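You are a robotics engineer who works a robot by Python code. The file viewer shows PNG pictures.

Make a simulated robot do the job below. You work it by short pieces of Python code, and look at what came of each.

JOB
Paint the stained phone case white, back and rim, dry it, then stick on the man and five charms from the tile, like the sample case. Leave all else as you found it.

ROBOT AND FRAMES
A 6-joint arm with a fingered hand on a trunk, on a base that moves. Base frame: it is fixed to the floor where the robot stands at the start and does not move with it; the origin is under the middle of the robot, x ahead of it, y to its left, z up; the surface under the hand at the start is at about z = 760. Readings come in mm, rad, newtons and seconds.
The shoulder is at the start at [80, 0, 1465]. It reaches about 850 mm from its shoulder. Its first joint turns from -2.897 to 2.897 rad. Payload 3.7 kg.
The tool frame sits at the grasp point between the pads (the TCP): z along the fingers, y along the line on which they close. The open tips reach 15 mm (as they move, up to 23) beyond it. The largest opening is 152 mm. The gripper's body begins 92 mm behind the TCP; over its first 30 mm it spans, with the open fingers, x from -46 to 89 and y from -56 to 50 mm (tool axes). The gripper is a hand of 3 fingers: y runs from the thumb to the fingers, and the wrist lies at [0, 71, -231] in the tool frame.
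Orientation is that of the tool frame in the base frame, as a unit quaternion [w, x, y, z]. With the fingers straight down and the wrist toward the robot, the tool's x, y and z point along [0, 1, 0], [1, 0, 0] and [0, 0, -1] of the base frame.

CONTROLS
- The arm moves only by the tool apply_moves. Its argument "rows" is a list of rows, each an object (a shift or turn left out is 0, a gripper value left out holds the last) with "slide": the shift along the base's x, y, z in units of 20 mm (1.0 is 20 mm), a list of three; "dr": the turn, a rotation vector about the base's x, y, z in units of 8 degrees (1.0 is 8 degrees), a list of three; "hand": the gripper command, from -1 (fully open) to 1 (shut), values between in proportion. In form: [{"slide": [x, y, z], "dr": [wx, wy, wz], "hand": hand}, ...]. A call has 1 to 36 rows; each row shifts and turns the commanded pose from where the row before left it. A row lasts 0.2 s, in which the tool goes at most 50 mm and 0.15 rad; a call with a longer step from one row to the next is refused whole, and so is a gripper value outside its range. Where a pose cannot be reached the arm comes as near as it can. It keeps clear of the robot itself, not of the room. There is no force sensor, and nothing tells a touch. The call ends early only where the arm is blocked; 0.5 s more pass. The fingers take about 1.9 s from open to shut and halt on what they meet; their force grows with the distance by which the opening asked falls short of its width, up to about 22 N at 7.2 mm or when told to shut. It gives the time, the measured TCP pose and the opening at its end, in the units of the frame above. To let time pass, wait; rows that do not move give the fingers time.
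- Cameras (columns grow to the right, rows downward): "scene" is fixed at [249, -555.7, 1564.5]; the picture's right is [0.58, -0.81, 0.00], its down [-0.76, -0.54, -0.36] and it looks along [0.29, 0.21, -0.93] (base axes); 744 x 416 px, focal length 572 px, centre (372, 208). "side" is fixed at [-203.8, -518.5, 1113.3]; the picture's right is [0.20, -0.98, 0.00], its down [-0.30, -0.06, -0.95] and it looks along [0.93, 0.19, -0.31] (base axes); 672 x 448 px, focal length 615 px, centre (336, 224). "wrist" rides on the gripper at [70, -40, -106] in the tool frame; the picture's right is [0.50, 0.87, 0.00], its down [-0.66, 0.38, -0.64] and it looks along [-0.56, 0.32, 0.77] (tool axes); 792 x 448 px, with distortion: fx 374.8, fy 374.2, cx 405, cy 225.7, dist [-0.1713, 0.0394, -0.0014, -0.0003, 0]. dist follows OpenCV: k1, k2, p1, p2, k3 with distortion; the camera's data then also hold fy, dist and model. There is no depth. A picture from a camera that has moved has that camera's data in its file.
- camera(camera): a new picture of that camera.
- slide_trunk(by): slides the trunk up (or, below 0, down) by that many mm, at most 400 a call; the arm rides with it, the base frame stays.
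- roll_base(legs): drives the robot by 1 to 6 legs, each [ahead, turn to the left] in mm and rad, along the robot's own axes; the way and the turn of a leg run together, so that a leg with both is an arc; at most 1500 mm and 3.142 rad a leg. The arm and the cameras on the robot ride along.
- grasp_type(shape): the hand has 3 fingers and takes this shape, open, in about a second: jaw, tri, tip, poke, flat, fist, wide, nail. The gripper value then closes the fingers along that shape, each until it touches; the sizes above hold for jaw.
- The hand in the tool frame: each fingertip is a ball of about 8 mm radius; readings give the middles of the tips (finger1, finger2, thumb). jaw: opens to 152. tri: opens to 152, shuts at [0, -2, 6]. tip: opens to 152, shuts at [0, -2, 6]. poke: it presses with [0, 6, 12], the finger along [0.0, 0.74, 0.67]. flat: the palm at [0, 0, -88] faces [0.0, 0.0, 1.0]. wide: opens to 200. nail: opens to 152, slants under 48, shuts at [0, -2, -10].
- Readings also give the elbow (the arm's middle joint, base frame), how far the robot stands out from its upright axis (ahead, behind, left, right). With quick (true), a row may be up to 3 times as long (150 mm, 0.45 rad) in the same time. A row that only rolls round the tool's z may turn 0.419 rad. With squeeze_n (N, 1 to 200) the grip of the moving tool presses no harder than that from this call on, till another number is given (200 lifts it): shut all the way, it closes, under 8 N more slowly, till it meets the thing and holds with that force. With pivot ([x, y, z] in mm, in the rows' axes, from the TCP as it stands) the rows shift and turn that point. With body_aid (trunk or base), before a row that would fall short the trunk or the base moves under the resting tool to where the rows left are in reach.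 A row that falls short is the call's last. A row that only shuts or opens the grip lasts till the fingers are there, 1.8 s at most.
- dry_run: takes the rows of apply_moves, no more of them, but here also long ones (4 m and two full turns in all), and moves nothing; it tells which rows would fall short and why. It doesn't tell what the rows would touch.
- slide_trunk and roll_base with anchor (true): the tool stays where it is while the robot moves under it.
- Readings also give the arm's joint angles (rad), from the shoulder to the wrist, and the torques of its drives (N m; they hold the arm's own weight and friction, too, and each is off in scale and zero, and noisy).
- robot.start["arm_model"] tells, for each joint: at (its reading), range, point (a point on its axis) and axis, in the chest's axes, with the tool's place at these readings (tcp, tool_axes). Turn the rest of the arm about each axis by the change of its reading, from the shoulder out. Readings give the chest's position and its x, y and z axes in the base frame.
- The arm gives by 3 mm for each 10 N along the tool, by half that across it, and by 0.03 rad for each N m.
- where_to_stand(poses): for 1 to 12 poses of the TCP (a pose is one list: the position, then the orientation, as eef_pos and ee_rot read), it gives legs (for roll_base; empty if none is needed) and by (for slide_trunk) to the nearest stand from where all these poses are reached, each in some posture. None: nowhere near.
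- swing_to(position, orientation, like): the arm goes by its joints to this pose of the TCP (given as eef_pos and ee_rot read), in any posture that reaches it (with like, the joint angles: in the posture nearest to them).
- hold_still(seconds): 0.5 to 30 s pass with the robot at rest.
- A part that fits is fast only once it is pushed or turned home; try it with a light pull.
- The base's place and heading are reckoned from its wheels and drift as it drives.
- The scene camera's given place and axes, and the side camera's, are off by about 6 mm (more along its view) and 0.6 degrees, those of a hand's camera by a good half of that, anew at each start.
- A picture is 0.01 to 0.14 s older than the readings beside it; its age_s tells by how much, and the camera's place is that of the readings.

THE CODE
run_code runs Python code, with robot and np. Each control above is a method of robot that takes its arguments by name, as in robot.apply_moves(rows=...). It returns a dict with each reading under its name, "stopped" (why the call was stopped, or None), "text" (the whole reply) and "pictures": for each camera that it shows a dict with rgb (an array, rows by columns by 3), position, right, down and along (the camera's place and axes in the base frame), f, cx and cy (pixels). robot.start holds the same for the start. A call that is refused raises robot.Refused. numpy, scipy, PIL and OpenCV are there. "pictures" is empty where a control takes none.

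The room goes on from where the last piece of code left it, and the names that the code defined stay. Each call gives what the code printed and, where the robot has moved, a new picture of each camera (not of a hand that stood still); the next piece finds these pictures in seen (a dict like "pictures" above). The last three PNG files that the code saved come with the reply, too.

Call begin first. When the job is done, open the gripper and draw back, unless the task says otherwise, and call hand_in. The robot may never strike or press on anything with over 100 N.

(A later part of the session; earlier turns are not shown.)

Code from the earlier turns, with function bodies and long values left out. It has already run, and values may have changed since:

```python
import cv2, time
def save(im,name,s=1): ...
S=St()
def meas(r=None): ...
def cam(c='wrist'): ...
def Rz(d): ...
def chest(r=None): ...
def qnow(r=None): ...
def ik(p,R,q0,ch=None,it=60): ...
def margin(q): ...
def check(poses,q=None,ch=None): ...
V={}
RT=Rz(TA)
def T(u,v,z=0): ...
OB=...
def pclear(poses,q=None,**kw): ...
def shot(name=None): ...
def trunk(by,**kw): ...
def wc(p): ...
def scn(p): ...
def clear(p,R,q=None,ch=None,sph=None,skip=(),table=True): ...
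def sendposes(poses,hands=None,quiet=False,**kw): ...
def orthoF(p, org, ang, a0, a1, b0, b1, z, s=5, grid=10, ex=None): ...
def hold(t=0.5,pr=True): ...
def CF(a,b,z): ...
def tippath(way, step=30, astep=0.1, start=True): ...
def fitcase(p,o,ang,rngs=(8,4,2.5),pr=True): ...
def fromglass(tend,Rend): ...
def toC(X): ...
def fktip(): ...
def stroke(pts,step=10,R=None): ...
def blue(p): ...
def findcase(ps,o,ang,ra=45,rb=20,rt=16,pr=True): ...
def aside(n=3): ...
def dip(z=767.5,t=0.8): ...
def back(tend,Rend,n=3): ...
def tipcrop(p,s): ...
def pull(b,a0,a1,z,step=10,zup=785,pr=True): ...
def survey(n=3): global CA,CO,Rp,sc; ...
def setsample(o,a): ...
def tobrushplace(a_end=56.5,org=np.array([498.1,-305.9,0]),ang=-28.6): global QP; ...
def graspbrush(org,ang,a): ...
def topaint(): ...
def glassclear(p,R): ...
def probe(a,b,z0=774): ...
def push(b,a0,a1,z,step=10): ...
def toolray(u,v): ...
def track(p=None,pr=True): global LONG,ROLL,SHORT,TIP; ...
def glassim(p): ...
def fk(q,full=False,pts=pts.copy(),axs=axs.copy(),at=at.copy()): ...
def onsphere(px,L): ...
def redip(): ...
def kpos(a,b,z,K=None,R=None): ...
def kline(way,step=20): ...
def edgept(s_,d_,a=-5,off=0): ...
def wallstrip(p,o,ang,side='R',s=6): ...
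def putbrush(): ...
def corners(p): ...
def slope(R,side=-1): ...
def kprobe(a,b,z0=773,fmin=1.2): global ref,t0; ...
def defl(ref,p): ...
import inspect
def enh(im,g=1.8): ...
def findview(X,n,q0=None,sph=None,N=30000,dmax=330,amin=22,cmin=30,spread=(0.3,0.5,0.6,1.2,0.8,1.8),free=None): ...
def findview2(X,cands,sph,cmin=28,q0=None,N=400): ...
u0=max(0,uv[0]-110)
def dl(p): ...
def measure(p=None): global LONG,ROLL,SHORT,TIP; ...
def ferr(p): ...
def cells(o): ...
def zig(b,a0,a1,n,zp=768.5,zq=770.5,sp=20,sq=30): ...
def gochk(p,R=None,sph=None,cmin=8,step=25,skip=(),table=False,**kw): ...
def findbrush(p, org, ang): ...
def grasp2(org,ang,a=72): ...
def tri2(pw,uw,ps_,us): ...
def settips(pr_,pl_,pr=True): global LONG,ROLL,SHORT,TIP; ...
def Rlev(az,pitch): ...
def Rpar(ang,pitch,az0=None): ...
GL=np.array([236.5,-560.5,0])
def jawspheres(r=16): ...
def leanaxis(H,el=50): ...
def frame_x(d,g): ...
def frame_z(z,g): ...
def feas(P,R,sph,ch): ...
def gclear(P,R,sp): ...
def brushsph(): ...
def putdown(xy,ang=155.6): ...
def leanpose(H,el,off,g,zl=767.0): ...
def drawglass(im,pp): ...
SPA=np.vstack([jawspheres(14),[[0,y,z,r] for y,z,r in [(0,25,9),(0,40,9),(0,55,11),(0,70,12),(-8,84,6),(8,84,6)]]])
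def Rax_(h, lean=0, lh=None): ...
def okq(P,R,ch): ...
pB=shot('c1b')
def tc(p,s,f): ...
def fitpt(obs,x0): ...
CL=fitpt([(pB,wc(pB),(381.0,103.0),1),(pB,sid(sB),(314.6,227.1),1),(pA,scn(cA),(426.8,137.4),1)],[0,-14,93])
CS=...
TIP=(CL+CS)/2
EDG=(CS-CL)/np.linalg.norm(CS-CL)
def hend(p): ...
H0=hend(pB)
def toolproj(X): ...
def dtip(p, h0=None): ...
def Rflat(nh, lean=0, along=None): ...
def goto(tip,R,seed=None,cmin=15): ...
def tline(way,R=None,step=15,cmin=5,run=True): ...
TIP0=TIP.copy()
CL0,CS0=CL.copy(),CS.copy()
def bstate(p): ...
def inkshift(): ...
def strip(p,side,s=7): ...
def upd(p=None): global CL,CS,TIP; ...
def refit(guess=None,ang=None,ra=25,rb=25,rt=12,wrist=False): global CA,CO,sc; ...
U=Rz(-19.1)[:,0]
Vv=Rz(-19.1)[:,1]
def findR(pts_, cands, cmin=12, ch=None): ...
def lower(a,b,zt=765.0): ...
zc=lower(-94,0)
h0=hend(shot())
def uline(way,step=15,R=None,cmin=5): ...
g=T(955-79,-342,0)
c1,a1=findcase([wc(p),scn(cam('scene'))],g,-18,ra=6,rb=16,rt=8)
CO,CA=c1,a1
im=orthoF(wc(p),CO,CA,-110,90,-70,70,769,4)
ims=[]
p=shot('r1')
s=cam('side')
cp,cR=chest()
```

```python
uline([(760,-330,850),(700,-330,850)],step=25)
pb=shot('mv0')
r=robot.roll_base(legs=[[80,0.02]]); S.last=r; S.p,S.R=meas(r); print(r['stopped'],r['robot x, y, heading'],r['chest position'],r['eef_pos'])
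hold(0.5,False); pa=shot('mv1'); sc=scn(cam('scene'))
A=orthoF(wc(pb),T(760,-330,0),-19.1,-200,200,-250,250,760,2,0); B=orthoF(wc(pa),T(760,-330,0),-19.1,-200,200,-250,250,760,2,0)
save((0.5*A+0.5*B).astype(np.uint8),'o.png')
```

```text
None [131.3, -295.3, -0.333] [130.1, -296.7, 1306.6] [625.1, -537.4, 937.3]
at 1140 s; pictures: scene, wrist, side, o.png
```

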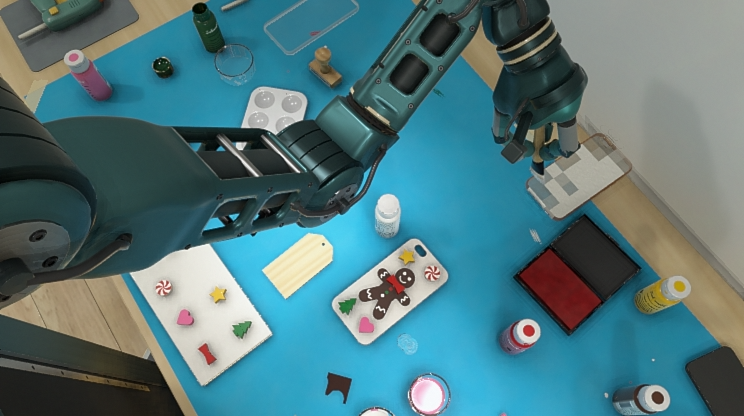

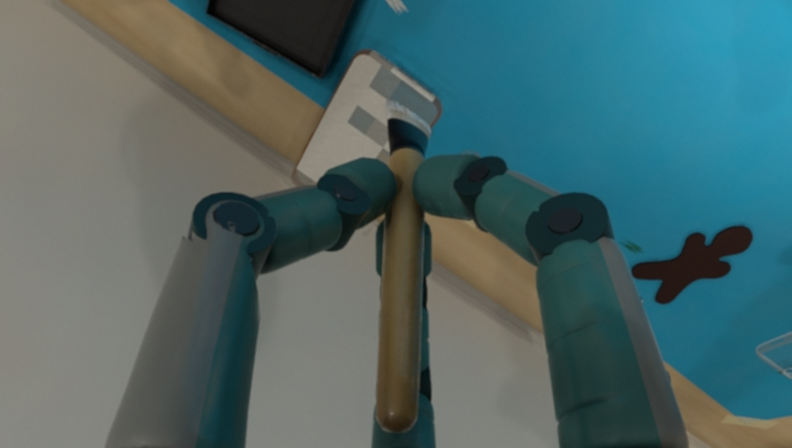

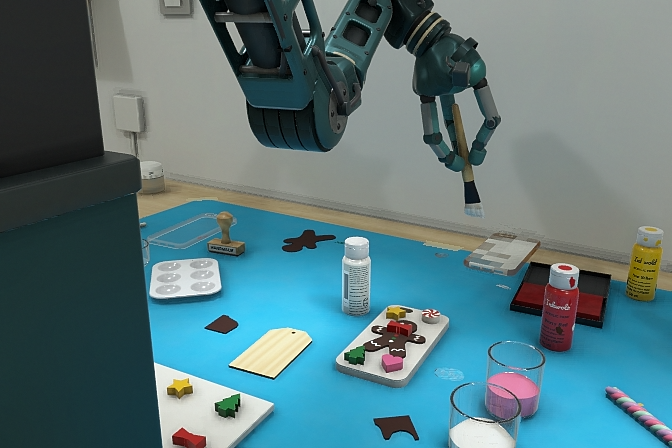

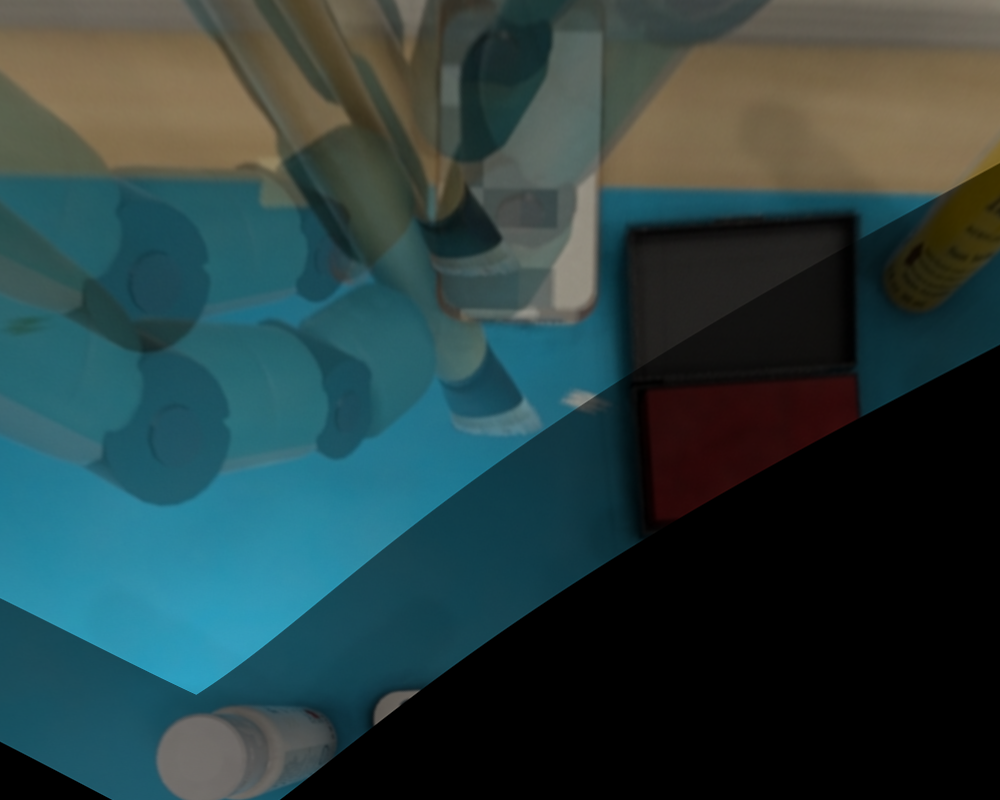

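```python
def blue(p):
    im=p['rgb'].astype(np.float32); f=(im[...,2]-im[...,0])/(im[...,2]+im[...,0]+10); return np.maximum(f,np.clip(-2.6*(f+0.05),0,0.6))
src=inspect.getsource(fitcase).replace("F=(im[...,2]-im[...,0])/(im[...,2]+im[...,0]+10)","F=blue(p)"); exec(src)
refit(ra=10,rb=12,rt=6)
OB['ink1']=(545,-677,66,776); OB['ink2']=(615,-697,66,776)
pts_=[CF(0,0,800),CF(0,0,765),CF(-8,70,765)]
rs=findR(pts_,[(ln,Rflat(160.9,ln)) for ln in (35,30)],cmin=8)
for r in rs: print(r[:3])
Rp=rs[0][3]; goto(CF(-8,0,800),Rp,seed=rs[0][2]); print(upd()); h0=hend(shot())
tline([(-8,0,776)]); dz=fktip()[2]-776; tline([(-8,0,763.8-dz)],step=4); print(toC(fktip()),dtip(shot(),h0))
tline([(-14,72,763.8-dz)],step=4); print(dtip(shot(),h0)); tline([(-12,70,776),(-60,70,810)],step=10)
refit(CF(-4,65,0),ra=15,rb=25)
```

```text
coarse 21.2 [ 718.31 -605.78] -19.129404619908797
case [ 717.04 -604.92] -20.33 grow -0.89 n 83 mad 0.32
moved [-0.99  4.87  0.  ] -0.2 uv [ 875.51 -336.99]
(35, 35.2, array([-0.11,  0.38,  1.49, -0.98, -1.58, -1.13]))
(30, 37.6, array([-0.1 ,  0.45,  1.42, -0.97, -1.62, -1.2 ]))
1.6
[ -9.85   2.42 767.37] [-3.   -3.65]
[-9.18 -7.87]
coarse 18.4 [ 733.23 -541.07] -24.3255390106768
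case [ 731.56 -541.33] -24.67 grow -1.58 n 79 mad 0.26
moved [-8.47 64.67  0.  ] -4.3 uv [ 868.42 -272.15]
at 1152 s; pictures: scene, wrist, side
```

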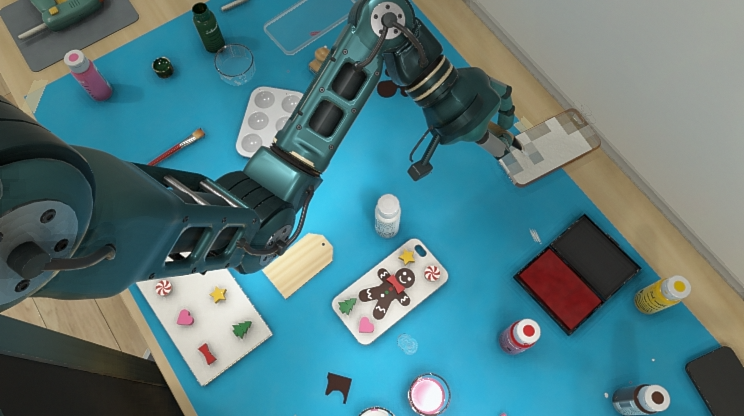

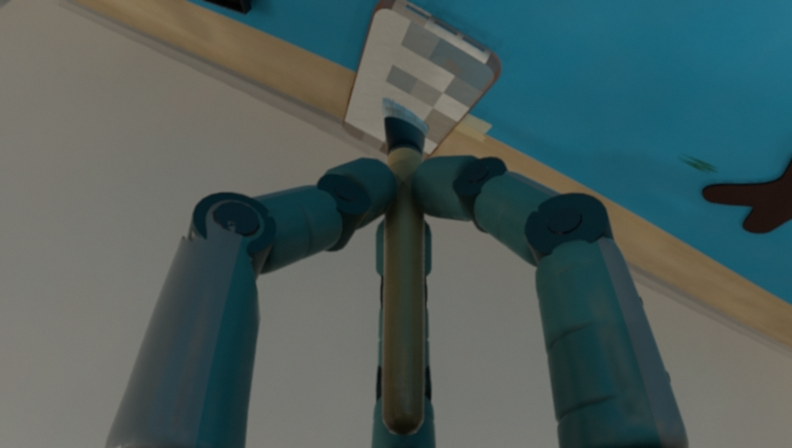

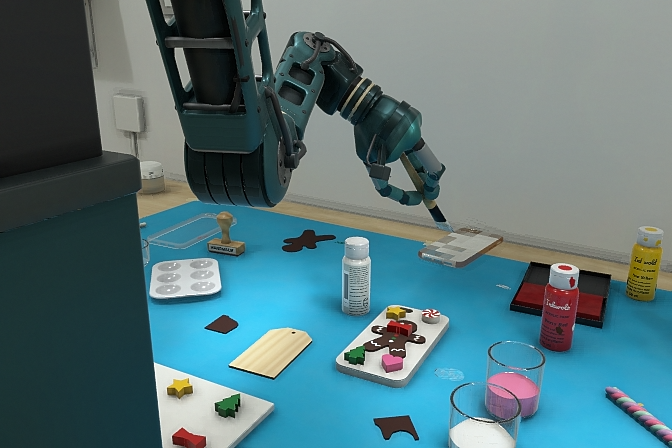

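```python
UW=955.5
def lowerT(u,v,zt=765.0):
    uline([(u,v,774)],step=12); dz=fktip()[2]-774; uline([(u,v,zt-dz)],step=5); return zt-dz
def wfit(guess=None,ang=None,ra=8,rb=12,rt=6,p=None):
    global CO,CA
    p=shot() if p is None else p
    c1,a1=findcase([wc(p),scn(cam('scene'))],CO if guess is None else guess,CA if ang is None else ang,ra=ra,rb=rb,rt=rt,pr=False); CO,CA=c1,a1; print('case uv',(CO@RT)[:2],round(CA,1))
def clip_(p): return p['rgb'][30:200,290:490]
def sheet(ims,name='w.png',n=3,s=2.2):
    while len(ims)%n: ims=ims+[np.zeros_like(ims[0])]
    save(enh(np.vstack([np.hstack(ims[i:i+n]) for i in range(0,len(ims),n)]),1.4),name,s)
RW=Rflat(160.9,5); un,vn=(CF(-79,0,0)@RT)[:2]; print(un,vn)
goto(T(un-16,vn,800),RW); print(upd()); zc=lowerT(un-16,vn); h0=hend(shot())
u0=UW-158-3.5; uline([(u0-3,vn-2,zc),(u0+12,vn-3,zc)],step=4); p=shot(); print(dtip(p,h0)); wfit(T(UW-79,vn-6,0),-20,p=p)
ims=[]
for b in (-27,-8,-27,-8):
    tline([(-70.5,b,zc)],step=10); p=shot(); print(b,dtip(p,h0)); ims.append(clip_(p))
tline([(-92,-8,zc),(-100,-20,785)],step=8); p=shot(); ims.append(clip_(p)); wfit(p=p); sheet(ims)
```

```text
789.7914932578287 -264.48752376257426
Traceback (most recent call last):
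  File "code174", line 13, in <module>
    goto(T(un-16,vn,800),RW); print(upd()); zc=lowerT(un-16,vn); h0=hend(shot())
    ~~~~^^^^^^^^^^^^^^^^^^^^
  File "code149", line 6, in goto
    assert sol,'no ik'
           ^^^
AssertionError: no ik
at 1152 s; pictures: none, as the robot has not moved
```

```python
print(ik(T(un-16,vn,800)-RW@TIP,RW,qnow()))
cp,cR=chest()
for dz in (-30,0,25,50):
    ch=(cp+[0,0,dz],cR); print(dz)
    for nm,R,P in [('short hover',RW,T(770,-270,795)),('short',RW,T(806,-270,765)),('long R',Rflat(160.9,8),T(886,-350,765)),('long L',Rflat(160.9,8),T(886,-200,765)),('cornR',Rflat(190.9,5),T(886,-350,765)),('cornL',Rflat(130.9,5),T(886,-200,765)),('cornLs',Rflat(130.9,5),T(806,-240,765))]:
        q,e=ik(P-R@TIP,R,qnow(),ch); print('   ',nm,q,round(e,3))
```

```text
(array([-0.26,  0.57,  1.34, -1.02, -2.01, -1.51]), np.float64(0.018174705947439113))
-30
    short hover [-0.25  0.58  1.43 -1.06 -2.01 -1.61] 0.069
    short [-0.23  0.67  1.13 -0.98 -1.94 -1.43] 0.0
    long R [-0.06  0.94  0.59 -0.94 -1.62 -1.26] 0.0
    long L [-0.32  1.16  0.11 -0.85 -1.66 -0.9 ] 0.073
    cornR [-0.01  0.66  1.16 -0.84 -1.38 -1.88] 0.0
    cornL [-0.26  1.21  0.11 -0.57 -1.86 -0.58] 0.28
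    cornLs [-0.23  1.15  0.14 -0.66 -1.99 -0.64] 0.164
0
    short hover [-0.25  0.55  1.35 -1.02 -2.01 -1.52] 0.006
    short [-0.23  0.67  1.02 -0.95 -1.88 -1.34] 0.0
    long R [-0.06  1.04  0.24 -0.94 -1.47 -1.06] 0.006
    long L [-0.32  1.12  0.11 -0.84 -1.62 -0.86] 0.11
    cornR [-0.01  0.65  1.06 -0.86 -1.3  -1.8 ] 0.0
    cornL [-0.26  1.17  0.11 -0.54 -1.84 -0.55] 0.3
    cornLs [-0.23  1.12  0.11 -0.62 -1.89 -0.59] 0.113
25
    short hover [-0.25  0.54  1.28 -0.99 -1.97 -1.44] 0.0
    short [-0.23  0.67  0.92 -0.92 -1.82 -1.25] 0.0
    long R [-0.06  1.06  0.11 -0.94 -1.4  -0.97] 0.059
    long L [-0.32  1.08  0.11 -0.83 -1.59 -0.83] 0.142
    cornR [-0.01  0.65  0.95 -0.88 -1.24 -1.72] 0.0
    cornL [-0.26  1.13  0.11 -0.52 -1.84 -0.52] 0.33
    cornLs [-0.23  1.08  0.11 -0.6  -1.86 -0.56] 0.112
50
    short hover [-0.25  0.53  1.19 -0.96 -1.92 -1.36] 0.0
    short [-0.23  0.7   0.78 -0.9  -1.75 -1.16] 0.0
    long R [-0.06  1.03  0.11 -0.94 -1.37 -0.95] 0.096
    long L [-0.32  1.05  0.11 -0.82 -1.57 -0.81] 0.178
    cornR [-0.01  0.67  0.82 -0.92 -1.17 -1.62] 0.0
    cornL [-0.26  1.1   0.11 -0.51 -1.83 -0.5 ] 0.368
    cornLs [-0.23  1.05  0.11 -0.58 -1.84 -0.53] 0.144
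at 1152 s; pictures: none, as the robot has not moved
```

```python
RW=Rflat(165,6)
goto(T(un-16,vn,785),RW); print(upd()); zc=lowerT(un-16,vn); h0=hend(shot())
u0=UW-158-3.5; uline([(u0-3,vn-2,zc),(u0+12,vn-3,zc)],step=4); p=shot(); print(dtip(p,h0)); wfit(T(UW-79,vn-6,0),-20,p=p)
ims=[]
for b in (-27,-8,-27,-8):
    tline([(-70.5,b,zc)],step=10); p=shot(); print(b,dtip(p,h0)); ims.append(clip_(p))
tline([(-92,-8,zc),(-100,-20,782)],step=8); p=shot(); ims.append(clip_(p)); wfit(p=p); sheet(ims)
```

```text
Traceback (most recent call last):
  File "code176", line 2, in <module>
    goto(T(un-16,vn,785),RW); print(upd()); zc=lowerT(un-16,vn); h0=hend(shot())
    ~~~~^^^^^^^^^^^^^^^^^^^^
  File "code149", line 6, in goto
    assert sol,'no ik'
           ^^^
AssertionError: no ik
at 1152 s; pictures: none, as the robot has not moved
```

```python
trunk(25)
goto(T(un-16,vn,785),RW); print(upd()); zc=lowerT(un-16,vn); h0=hend(shot())
u0=UW-158-3.5; uline([(u0-3,vn-2,zc),(u0+12,vn-3,zc)],step=4); p=shot(); print(dtip(p,h0)); wfit(T(UW-79,vn-6,0),-20,p=p)
ims=[]
for b in (-27,-8,-27,-8):
    tline([(-70.5,b,zc)],step=10); p=shot(); print(b,dtip(p,h0)); ims.append(clip_(p))
tline([(-92,-8,zc),(-100,-20,782)],step=8); p=shot(); ims.append(clip_(p)); wfit(p=p); sheet(ims)
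```

```text
trunk [131.3, -295.1, 1331.7] [645.6, -480.7, 905.9] None
0.9
[ 6.83 -0.75]
case uv [ 868.25 -275.85] -25.4
-27 [ 2.76 -0.43]
-8 [ 2.77 -0.42]
-27 [ 1.75 -0.65]
-8 [ 1.8  -0.56]
case uv [ 875.55 -282.34] -21.9
at 1165 s; pictures: scene, wrist, side, w.png
```

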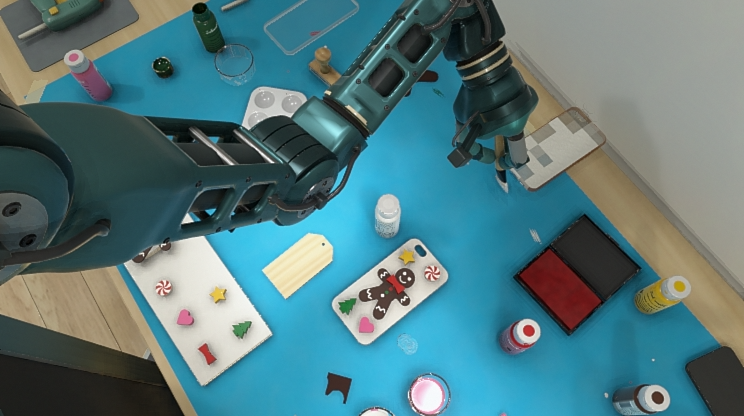

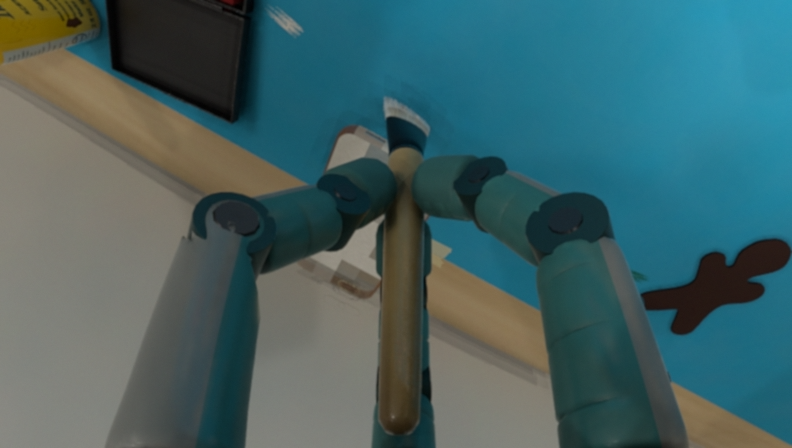

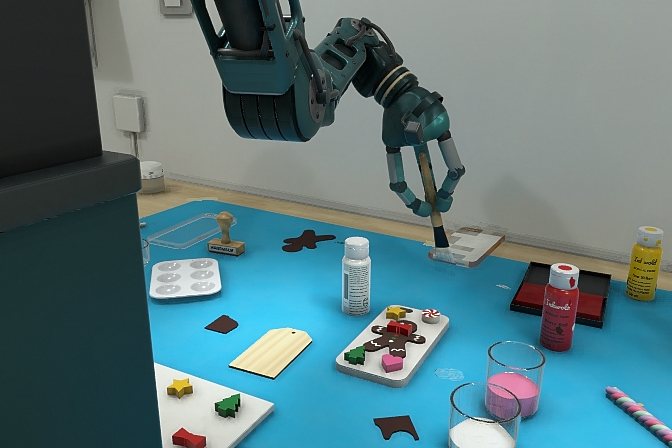

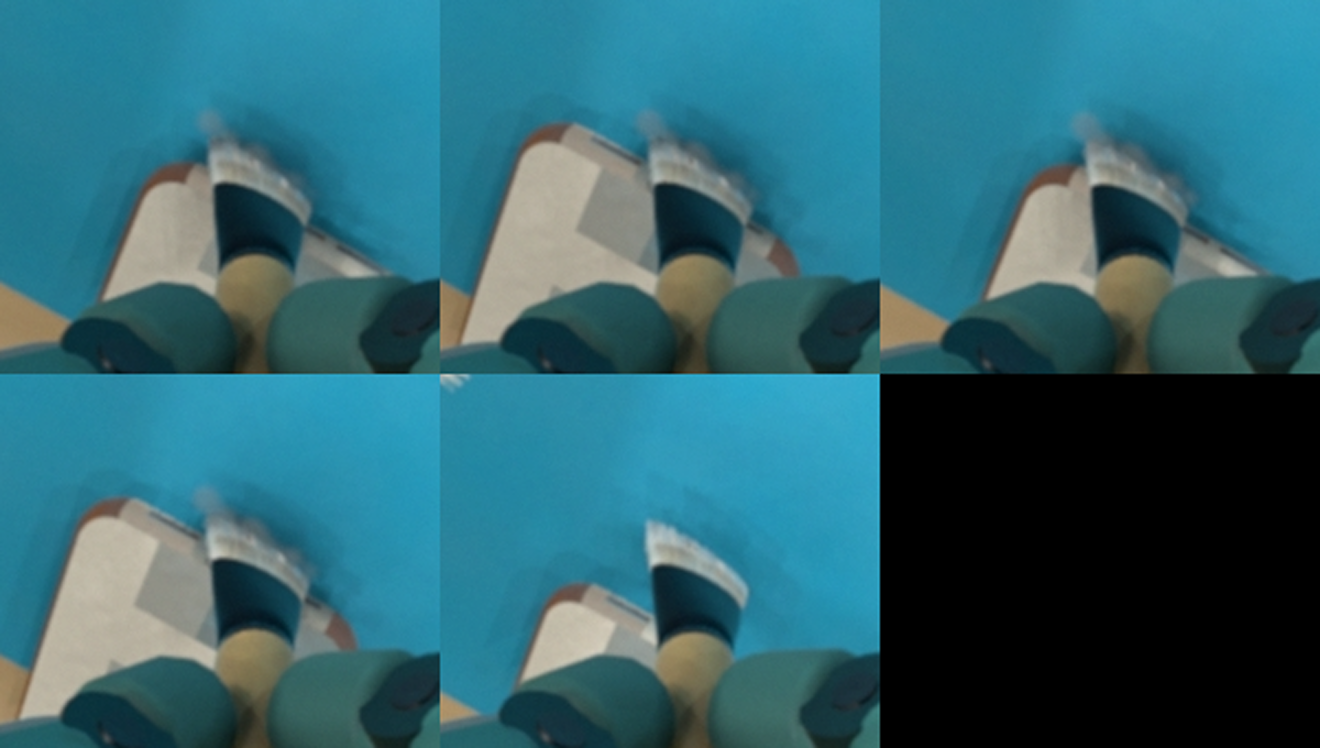

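```python
def cv_(a,b): return (CF(a,b,0)@RT)[1]
zc=lowerT(u0-10,cv_(-79,-8)); h0=hend(shot()); uline([(u0+13,cv_(-79,-8),zc)],step=5); print(dtip(shot(),h0))
ims=[]
for b in (-29,-6,-29,-6):
    uline([(u0+13,cv_(-79,b),zc)],step=10); p=shot(); print(b,dtip(p,h0)); ims.append(clip_(p))
uline([(u0-10,cv_(-79,-6),zc),(u0-12,cv_(-79,15),778)],step=8); p=shot(); ims.append(clip_(p)); wfit(p=p); sheet(ims)
```

```text
[6.44 1.02]
-29 [7.37 2.31]
-6 [ 7.23 -0.06]
-29 [7.39 1.44]
-6 [7.21 0.22]
case uv [ 878.12 -277.22] -21.7
at 1174 s; pictures: scene, wrist, side, w.png
```

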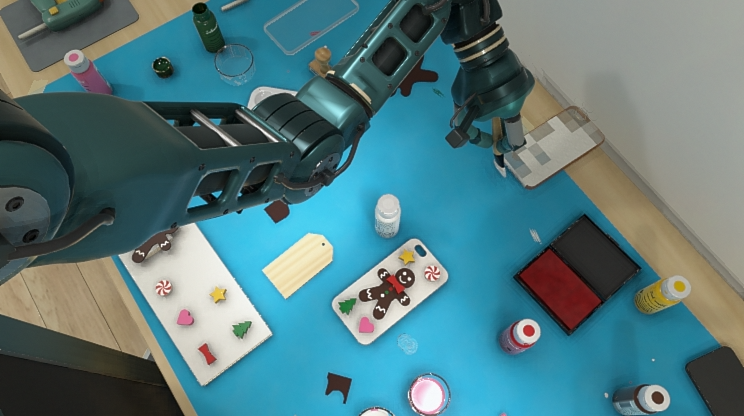

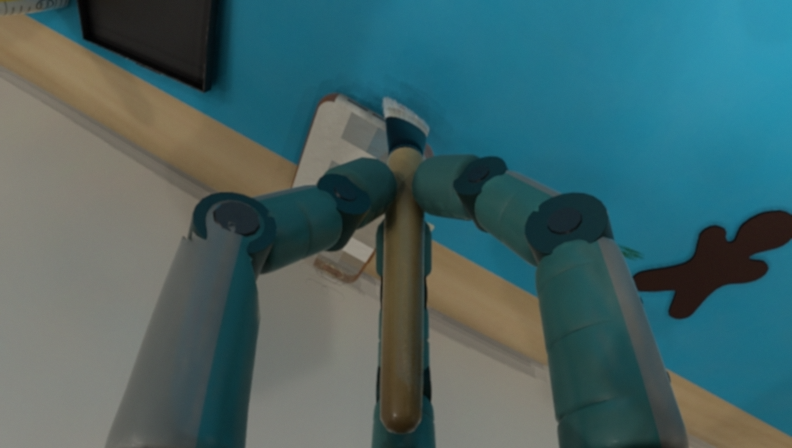

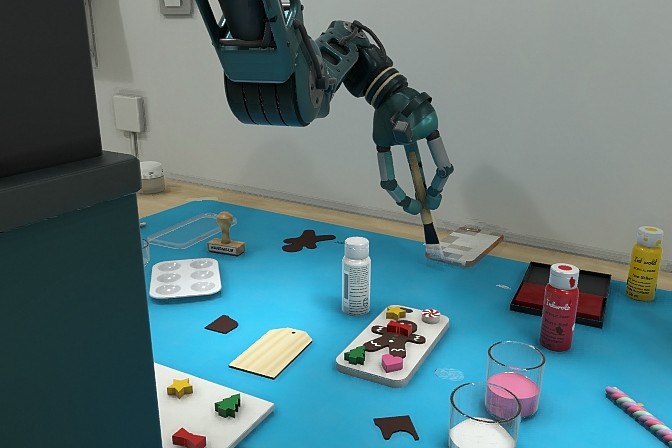

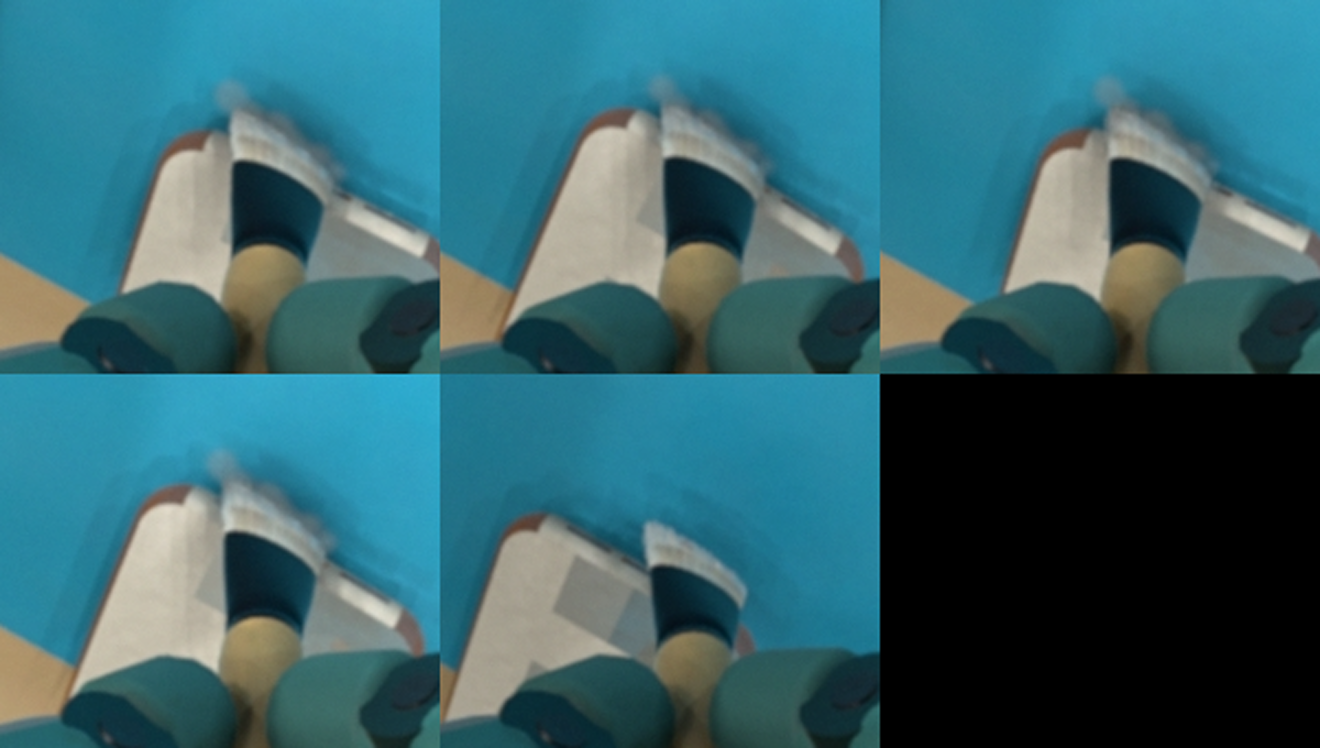

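```python
def support(n,R=None):
    R=S.R if R is None else R; return max(-(R@(X-TIP))@n for X in (CL,CS))+3.5, (CL if -(R@(CL-TIP))@n>-(R@(CS-TIP))@n else CS)
WN={'L':((0,1),39),'R':((0,-1),39),'N':((-1,0),79),'F':((1,0),79)}
def wallpt(side,s,gap=0.):
    # tip position that puts the leading part of the bristles at place s of that wall
    (na,nb),h=WN[side]; n=Rz(CA)@[na,nb,0.]; t=Rz(CA)@[abs(nb),abs(na),0.]; sp,X=support(n); e=S.R@(X-TIP)
    w=min(1,abs((S.R@EDG)@n)/0.15)
    return CO+n*(h+sp+gap)+t*(s-w*(e@t)),n
def xline(way,step=15,cmin=5):
    ps=tippath([(np.array(w,float),S.R) for w in way],step=step); ok,i=check(ps); c=pclear(ps,sph=SPA[:-4]); assert ok and c[0]>cmin,(i,c); sendposes(ps,quiet=True)
def lowerX(X,zt=765.3):
    xline([[X[0],X[1],max(780,(S.p+S.R@TIP)[2])],[X[0],X[1],774]],step=15); dz=fktip()[2]-774; xline([[X[0],X[1],zt-dz]],step=5); return zt-dz
xline([S.p+S.R@TIP+[0,0,4]])
X,n=wallpt('L',-52,8); zc=lowerX(X)
for k in range(3):
    X,n=wallpt('L',-52,0); xline([X+[0,0,zc],X-18*n+[0,0,zc]],step=6)
    wfit(CO-7*n,CA+12,ra=12,rb=12,rt=9)
```

```text
case uv [ 876.06 -284.16] -14.0
case uv [ 873.79 -290.62] -7.4
case uv [ 873.01 -298.73] -1.3
at 1182 s; pictures: scene, wrist, side
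```

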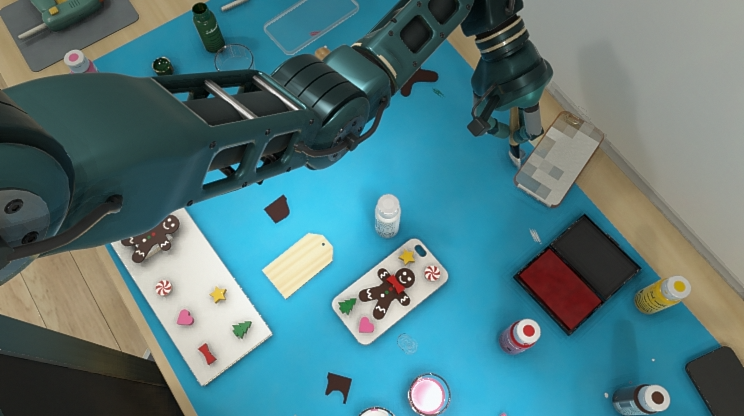

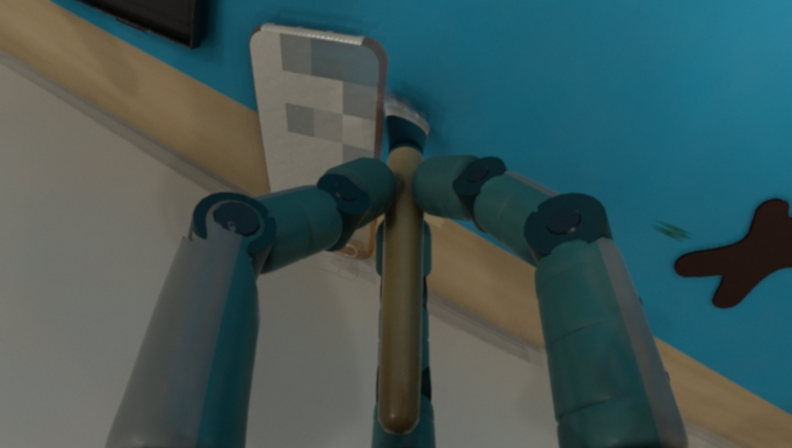

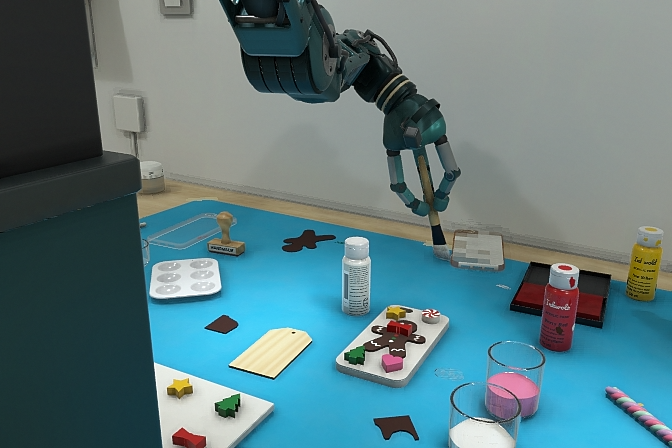

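```python
xline([S.p+S.R@TIP+8*n,S.p+S.R@TIP+8*n+[0,0,22]],step=8)
def drag(a,b,path,nh=165,lean=35,step=4,zt=764.5):
    R=Rflat(nh,lean); lh=Rz(nh)[:,0]*np.sign(lean); X0=CF(a,b,0)+4*lh
    P_=[X0+[0,0,795],X0+[0,0,zt]]+[X0+np.r_[d_,zt] for d_ in path]; rs=findR(P_,[(0,R)],cmin=8); assert rs,'unreachable'
    goto(P_[0],R,seed=rs[0][2]); upd(); h0=hend(shot())
    xline([X0+[0,0,776]]); dz=fktip()[2]-776; xline([X-[0,0,dz] for X in P_[1:2]],step=4)
    xline([X-[0,0,dz] for X in P_[2:]],step=step); print('drag defl',dtip(shot(),h0))
    xline([P_[-1]+[0,0,12]-4*lh,P_[-1]+[0,0,45]+45*lh],step=10)
dv=lambda du,dv_:(du*U+dv_*Vv)[:2]
print((CF(42,0,0)@RT)[:2])
drag(42,0,[dv(-12,35),dv(-28,95)])
wfit(CO+np.r_[dv(-5,45),0],CA+35,ra=25,rb=25,rt=25)
```

```text
[ 913.   -285.87]
Traceback (most recent call last):
  File "code180", line 11, in <module>
    drag(42,0,[dv(-12,35),dv(-28,95)])
    ~~~~^^^^^^^^^^^^^^^^^^^^^^^^^^^^^^
  File "code180", line 5, in drag
    goto(P_[0],R,seed=rs[0][2]); upd(); h0=hend(shot())
                                 ~~~^^
  File "code163", line 4, in upd
    p=shot() if p is None else p; sl=(H0[1]-hend(p)[1])/4.8-0.2; assert -12<sl<20,sl
                                            ~~~~^^^
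  File "code148", line 5, in hend
    n,lab,st,cen=cv2.connectedComponentsWithStats(m); k=1+np.argmin([abs(c[0]-225)+ (1e3 if s_[4]<8000 else 0) for c,s_ in zip(cen[1:],st[1:])])
                                                          ~~~~~~~~~^^^^^^^^^^^^^^^^^^^^^^^^^^^^^^^^^^^^^^^^^^^^^^^^^^^^^^^^^^^^^^^^^^^^^^^^^^^^^
ValueError: attempt to get argmin of an empty sequence
at 1186 s; pictures: scene, wrist, side
```

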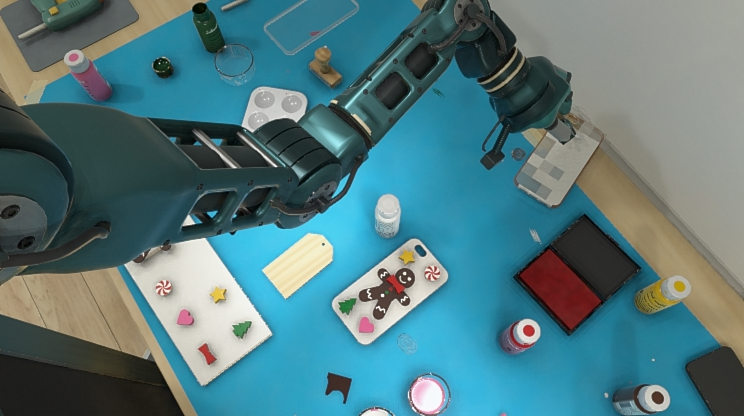

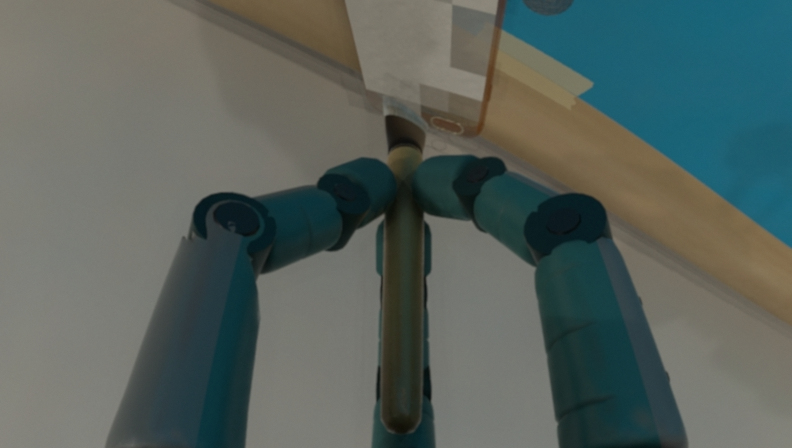

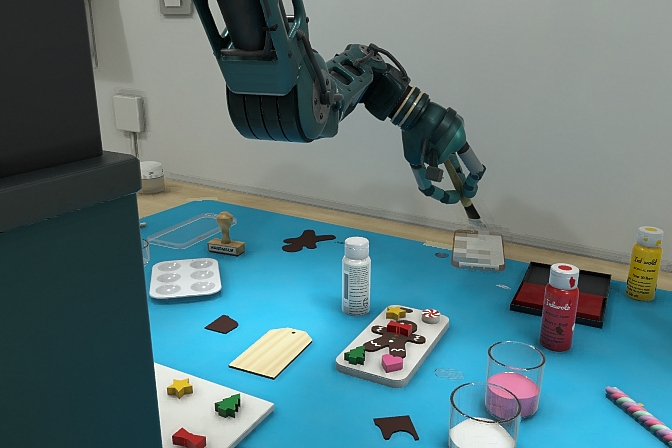

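```python
def hend(p):
    im=cv2.GaussianBlur(p['rgb'][360:448,340:480].astype(np.float32),(0,0),1.0); up=lambda A:cv2.resize(A,None,fx=4,fy=4,interpolation=cv2.INTER_LINEAR)
    F=up((im[...,0]-im[...,2])/(im[...,0]+im[...,2]+8)); G=up(im.mean(2)); bg=np.median(np.c_[G[:,:30],G[:,-30:]])
    for m in ((F>0.08)&(G<max(70,0.9*bg)),(F>-0.1)&(G<0.7*bg),(F>0.08)):
        m=cv2.morphologyEx(m.astype(np.uint8),cv2.MORPH_OPEN,cv2.getStructuringElement(cv2.MORPH_ELLIPSE,(81,81)))
        n,lab,st,cen=cv2.connectedComponentsWithStats(m); ks=[k for k in range(1,n) if 12000<st[k,4]<75000 and st[k,1]==0 and st[k,2]<260]
        if ks:
            k=min(ks,key=lambda k:abs(cen[k][0]-265)); y,x=np.nonzero(lab==k); yb=y.max(); return np.array([x[y>yb-80].mean()/4+340,yb/4+360])
    print('handle not found'); return np.array([np.nan,np.nan])
def upd(p=None):
    global TIP,CL,CS
    p=shot() if p is None else p; sl=(H0[1]-hend(p)[1])/4.8-0.2
    if not abs(sl-(TIP-TIP0)[2])<2.5: print('slide not updated',sl); return None
    TIP=TIP0+[0,0,sl]; CL=CL0+[0,0,sl]; CS=CS0+[0,0,sl]; return round(sl,1)
print(hend(pB),H0,hend(V['r1']),hend(shot()))
drag(42,0,[dv(-12,35),dv(-28,95)])
wfit(CO+np.r_[dv(-5,45),0],CA+35,ra=25,rb=25,rt=25)
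```

```text
[406.32 438.5 ] [406.32 438.5 ] [397.32 431.  ] [400.44 433.75]
drag defl [-9.52 -6.33]
case uv [ 860.67 -221.87] 18.5
at 1197 s; pictures: scene, wrist, side
```

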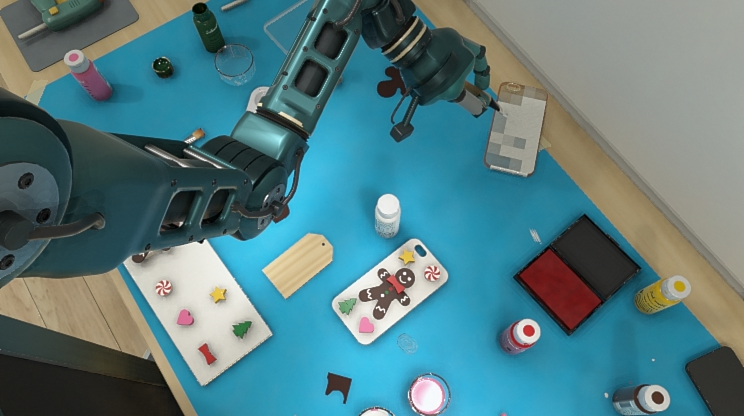

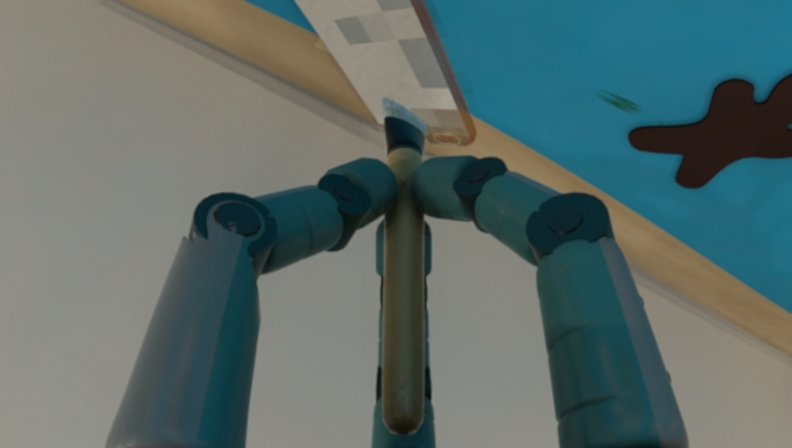

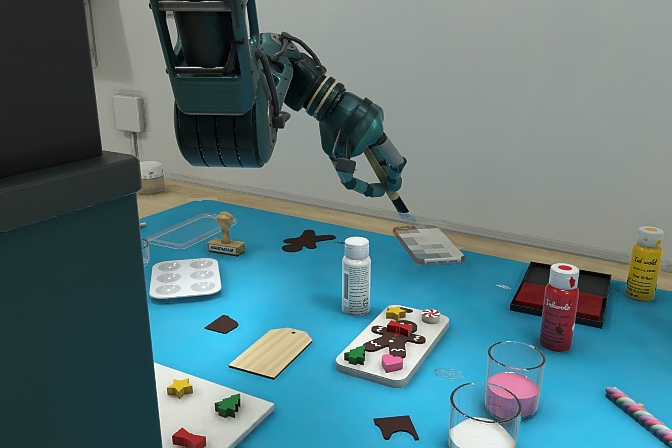

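```python
RW=Rflat(170,10); Rsave=S.R; S.R=RW; X,n=wallpt('L',-55,8); S.R=Rsave
xline([S.p+S.R@TIP+[0,0,35]]); trunk(-30)
goto(X+[0,0,785],RW); print(upd()); zc=lowerX(X)
for k in range(6):
    X,n=wallpt('L',-55,0); xline([X+[0,0,zc],X-18*n+[0,0,zc]],step=6)
    wfit(CO-8*n,CA+8,ra=12,rb=12,rt=9)
    if CA>58: break
```

```text
trunk [131.2, -296.3, 1305.2] [681.5, -425.1, 884.9] None
Traceback (most recent call last):
  File "code182", line 3, in <module>
    goto(X+[0,0,785],RW); print(upd()); zc=lowerX(X)
    ~~~~^^^^^^^^^^^^^^^^
  File "code149", line 6, in goto
    assert sol,'no ik'
           ^^^
AssertionError: no ik
at 1199 s; pictures: scene, wrist, side
```

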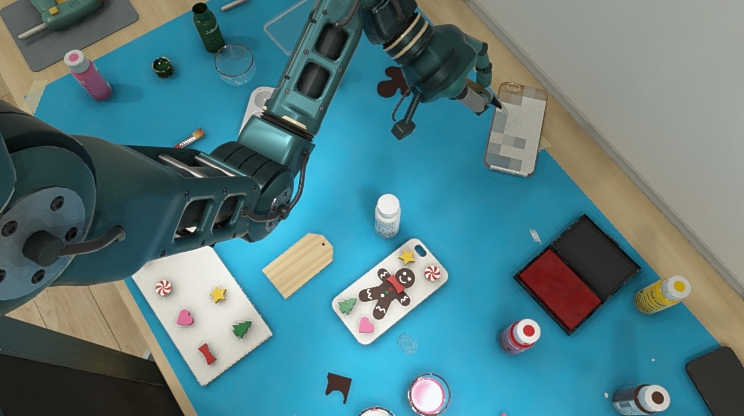

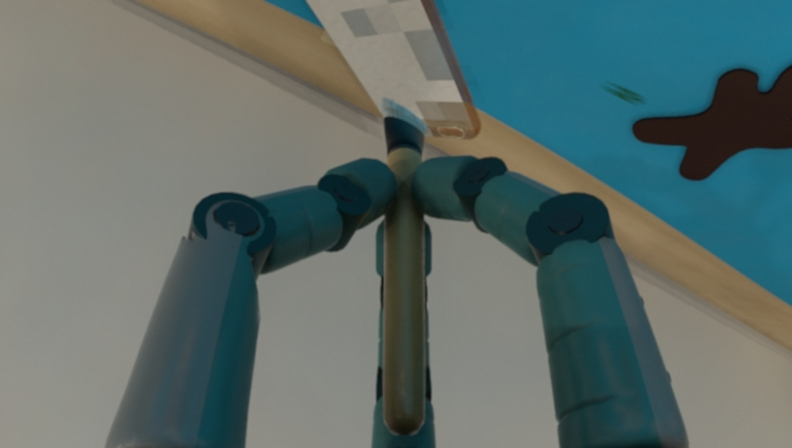

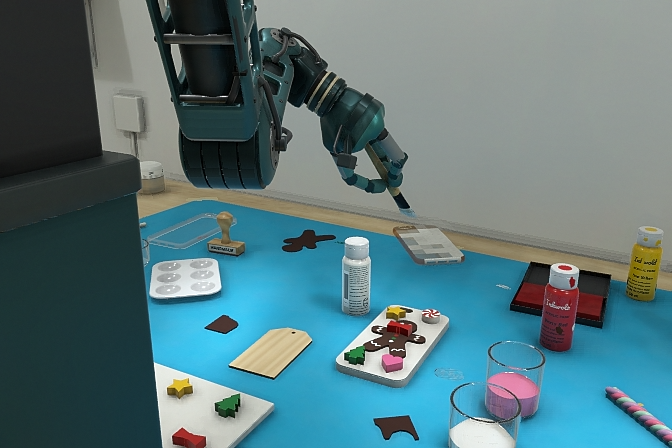

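```python
cp,cR=chest(); print(cp)
A_=[T(785,-205,782),T(785,-205,765),T(870,-330,765)]; B_=[T(865,-300,782),T(888,-230,765),T(888,-300,765),T(888,-380,765)]
def mq(pts_,R,ch,q):
    m=9
    for X in pts_:
        q,e=ik(X-R@TIP,R,q,ch)
        if e>1e-3: return -1
        m=min(m,margin(q),q[2]-0.36)
    return round(m,2)
for dz in (-45,-20,0,20):
    ch=(cp+[0,0,dz],cR)
    for nh in (161,170,180,190):
        print(dz,nh,[(ln,mq(A_,Rflat(nh,ln),ch,qnow()),mq(B_,Rflat(nh,ln),ch,qnow())) for ln in (8,14,20)])
```

```text
[ 131.2 -296.3 1305.2]
-45 161 [(8, -1, -1), (14, -1, 0.17), (20, -1, 0.19)]
-45 170 [(8, -1, 0.25), (14, 0.01, 0.27), (20, 0.04, 0.28)]
-45 180 [(8, 0.09, 0.35), (14, 0.12, 0.37), (20, 0.17, 0.4)]
-45 190 [(8, 0.2, 0.45), (14, 0.24, 0.48), (20, 0.3, 0.52)]
-20 161 [(8, -1, -1), (14, -1, 0.22), (20, -1, 0.24)]
-20 170 [(8, 0.03, np.float64(0.19)), (14, 0.05, 0.31), (20, 0.08, 0.33)]
-20 180 [(8, 0.14, 0.4), (14, 0.17, 0.42), (20, 0.21, 0.45)]
-20 190 [(8, 0.25, 0.51), (14, 0.29, 0.54), (20, 0.35, 0.58)]
0 161 [(8, -1, -1), (14, -1, np.float64(0.06)), (20, 0.01, 0.28)]
0 170 [(8, 0.06, -1), (14, 0.09, 0.35), (20, 0.12, 0.38)]
0 180 [(8, 0.17, np.float64(0.43)), (14, 0.21, 0.47), (20, 0.25, 0.5)]
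0 190 [(8, 0.29, 0.55), (14, 0.34, 0.58), (20, 0.4, 0.63)]
20 161 [(8, 0.02, -1), (14, 0.02, -1), (20, 0.05, 0.32)]
20 170 [(8, 0.1, -1), (14, 0.12, np.float64(0.33)), (20, 0.16, 0.42)]
20 180 [(8, 0.21, np.float64(0.31)), (14, 0.25, 0.51), (20, 0.29, 0.54)]
20 190 [(8, 0.33, np.float64(0.57)), (14, 0.38, 0.63), (20, 0.44, 0.67)]
at 1199 s; pictures: none, as the robot has not moved
```

```python
RW=Rflat(188,8); Rsave=S.R; S.R=RW; X,n=wallpt('L',-55,8); S.R=Rsave
goto(X+[0,0,785],RW); print(upd()); zc=lowerX(X)
for k in range(7):
    X,n=wallpt('L',-55,0); xline([X+[0,0,zc],X-18*n+[0,0,zc]],step=6)
    wfit(CO-8*n,CA+8,ra=12,rb=12,rt=9)
    if CA>58: break
```

```text
0.8
case uv [ 862.21 -226.12] 27.8
case uv [ 869.27 -228.06] 34.8
case uv [ 878.54 -229.34] 40.5
case uv [ 885.63 -231.84] 46.2
case uv [ 893.37 -233.4 ] 52.9
case uv [ 898.8  -234.12] 59.9
at 1213 s; pictures: scene, wrist, side
```

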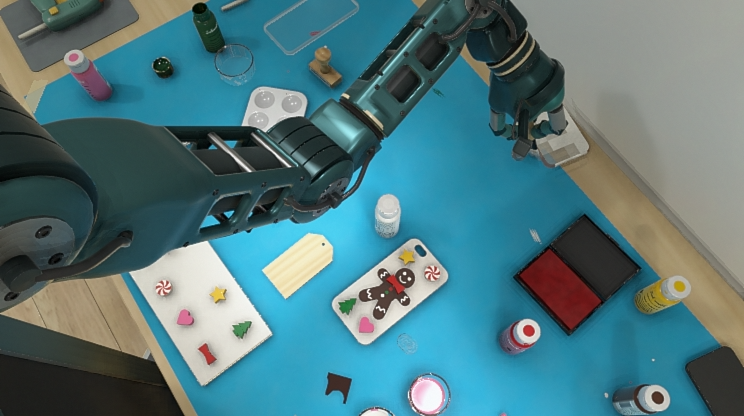

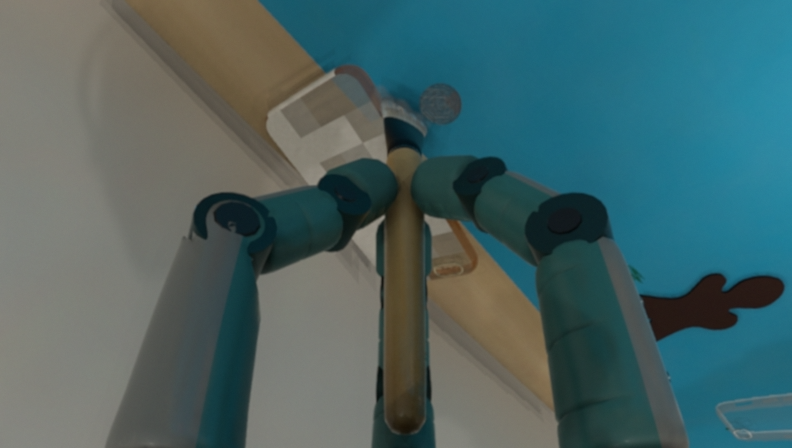

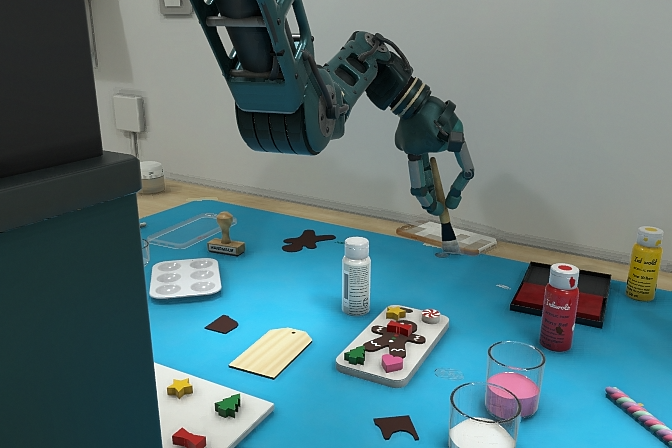

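```python
sp,_=support(-U); u0=UW-78-sp; print('sp',sp,'u0',u0)
for v in (-330,-260,-200,-165):
    P=T(u0+13,v,765)-RW@TIP; q,e=ik(P,RW,qnow()); print(v,q,round(e,3),clear(P,RW,q,sph=SPA[:-4]))
h0=hend(shot()); vnow=((S.p+S.R@TIP)@RT)[1]
uline([(u0-6,vnow+8,zc),(u0-2,-232,zc),(u0+8,-228,zc)],step=6); p=shot(); print(dtip(p,h0)); wfit(T(UW-39,-236,0),70,p=p)
save(orthoF(wc(p),T(900,-236,0),-19.1,-80,70,-120,120,768,4),'o.png')
```

```text
sp 10.10887219658115 u0 867.3911278034188
-330 [-0.05  0.6   1.14 -0.86 -1.37 -1.73] 0.0 (43.3, 'table', 31)
-260 [-0.19  0.64  1.09 -0.91 -1.46 -1.62] 0.0 (43.3, 'table', 31)
-200 [-0.31  0.7   0.97 -0.93 -1.52 -1.51] 0.0 (43.3, 'table', 31)
-165 [-0.37  0.75  0.86 -0.94 -1.54 -1.43] 0.0 (43.3, 'table', 31)
[ 0.62 -0.15]
case uv [ 926.41 -234.02] 70.0
at 1215 s; pictures: scene, wrist, side, o.png
```

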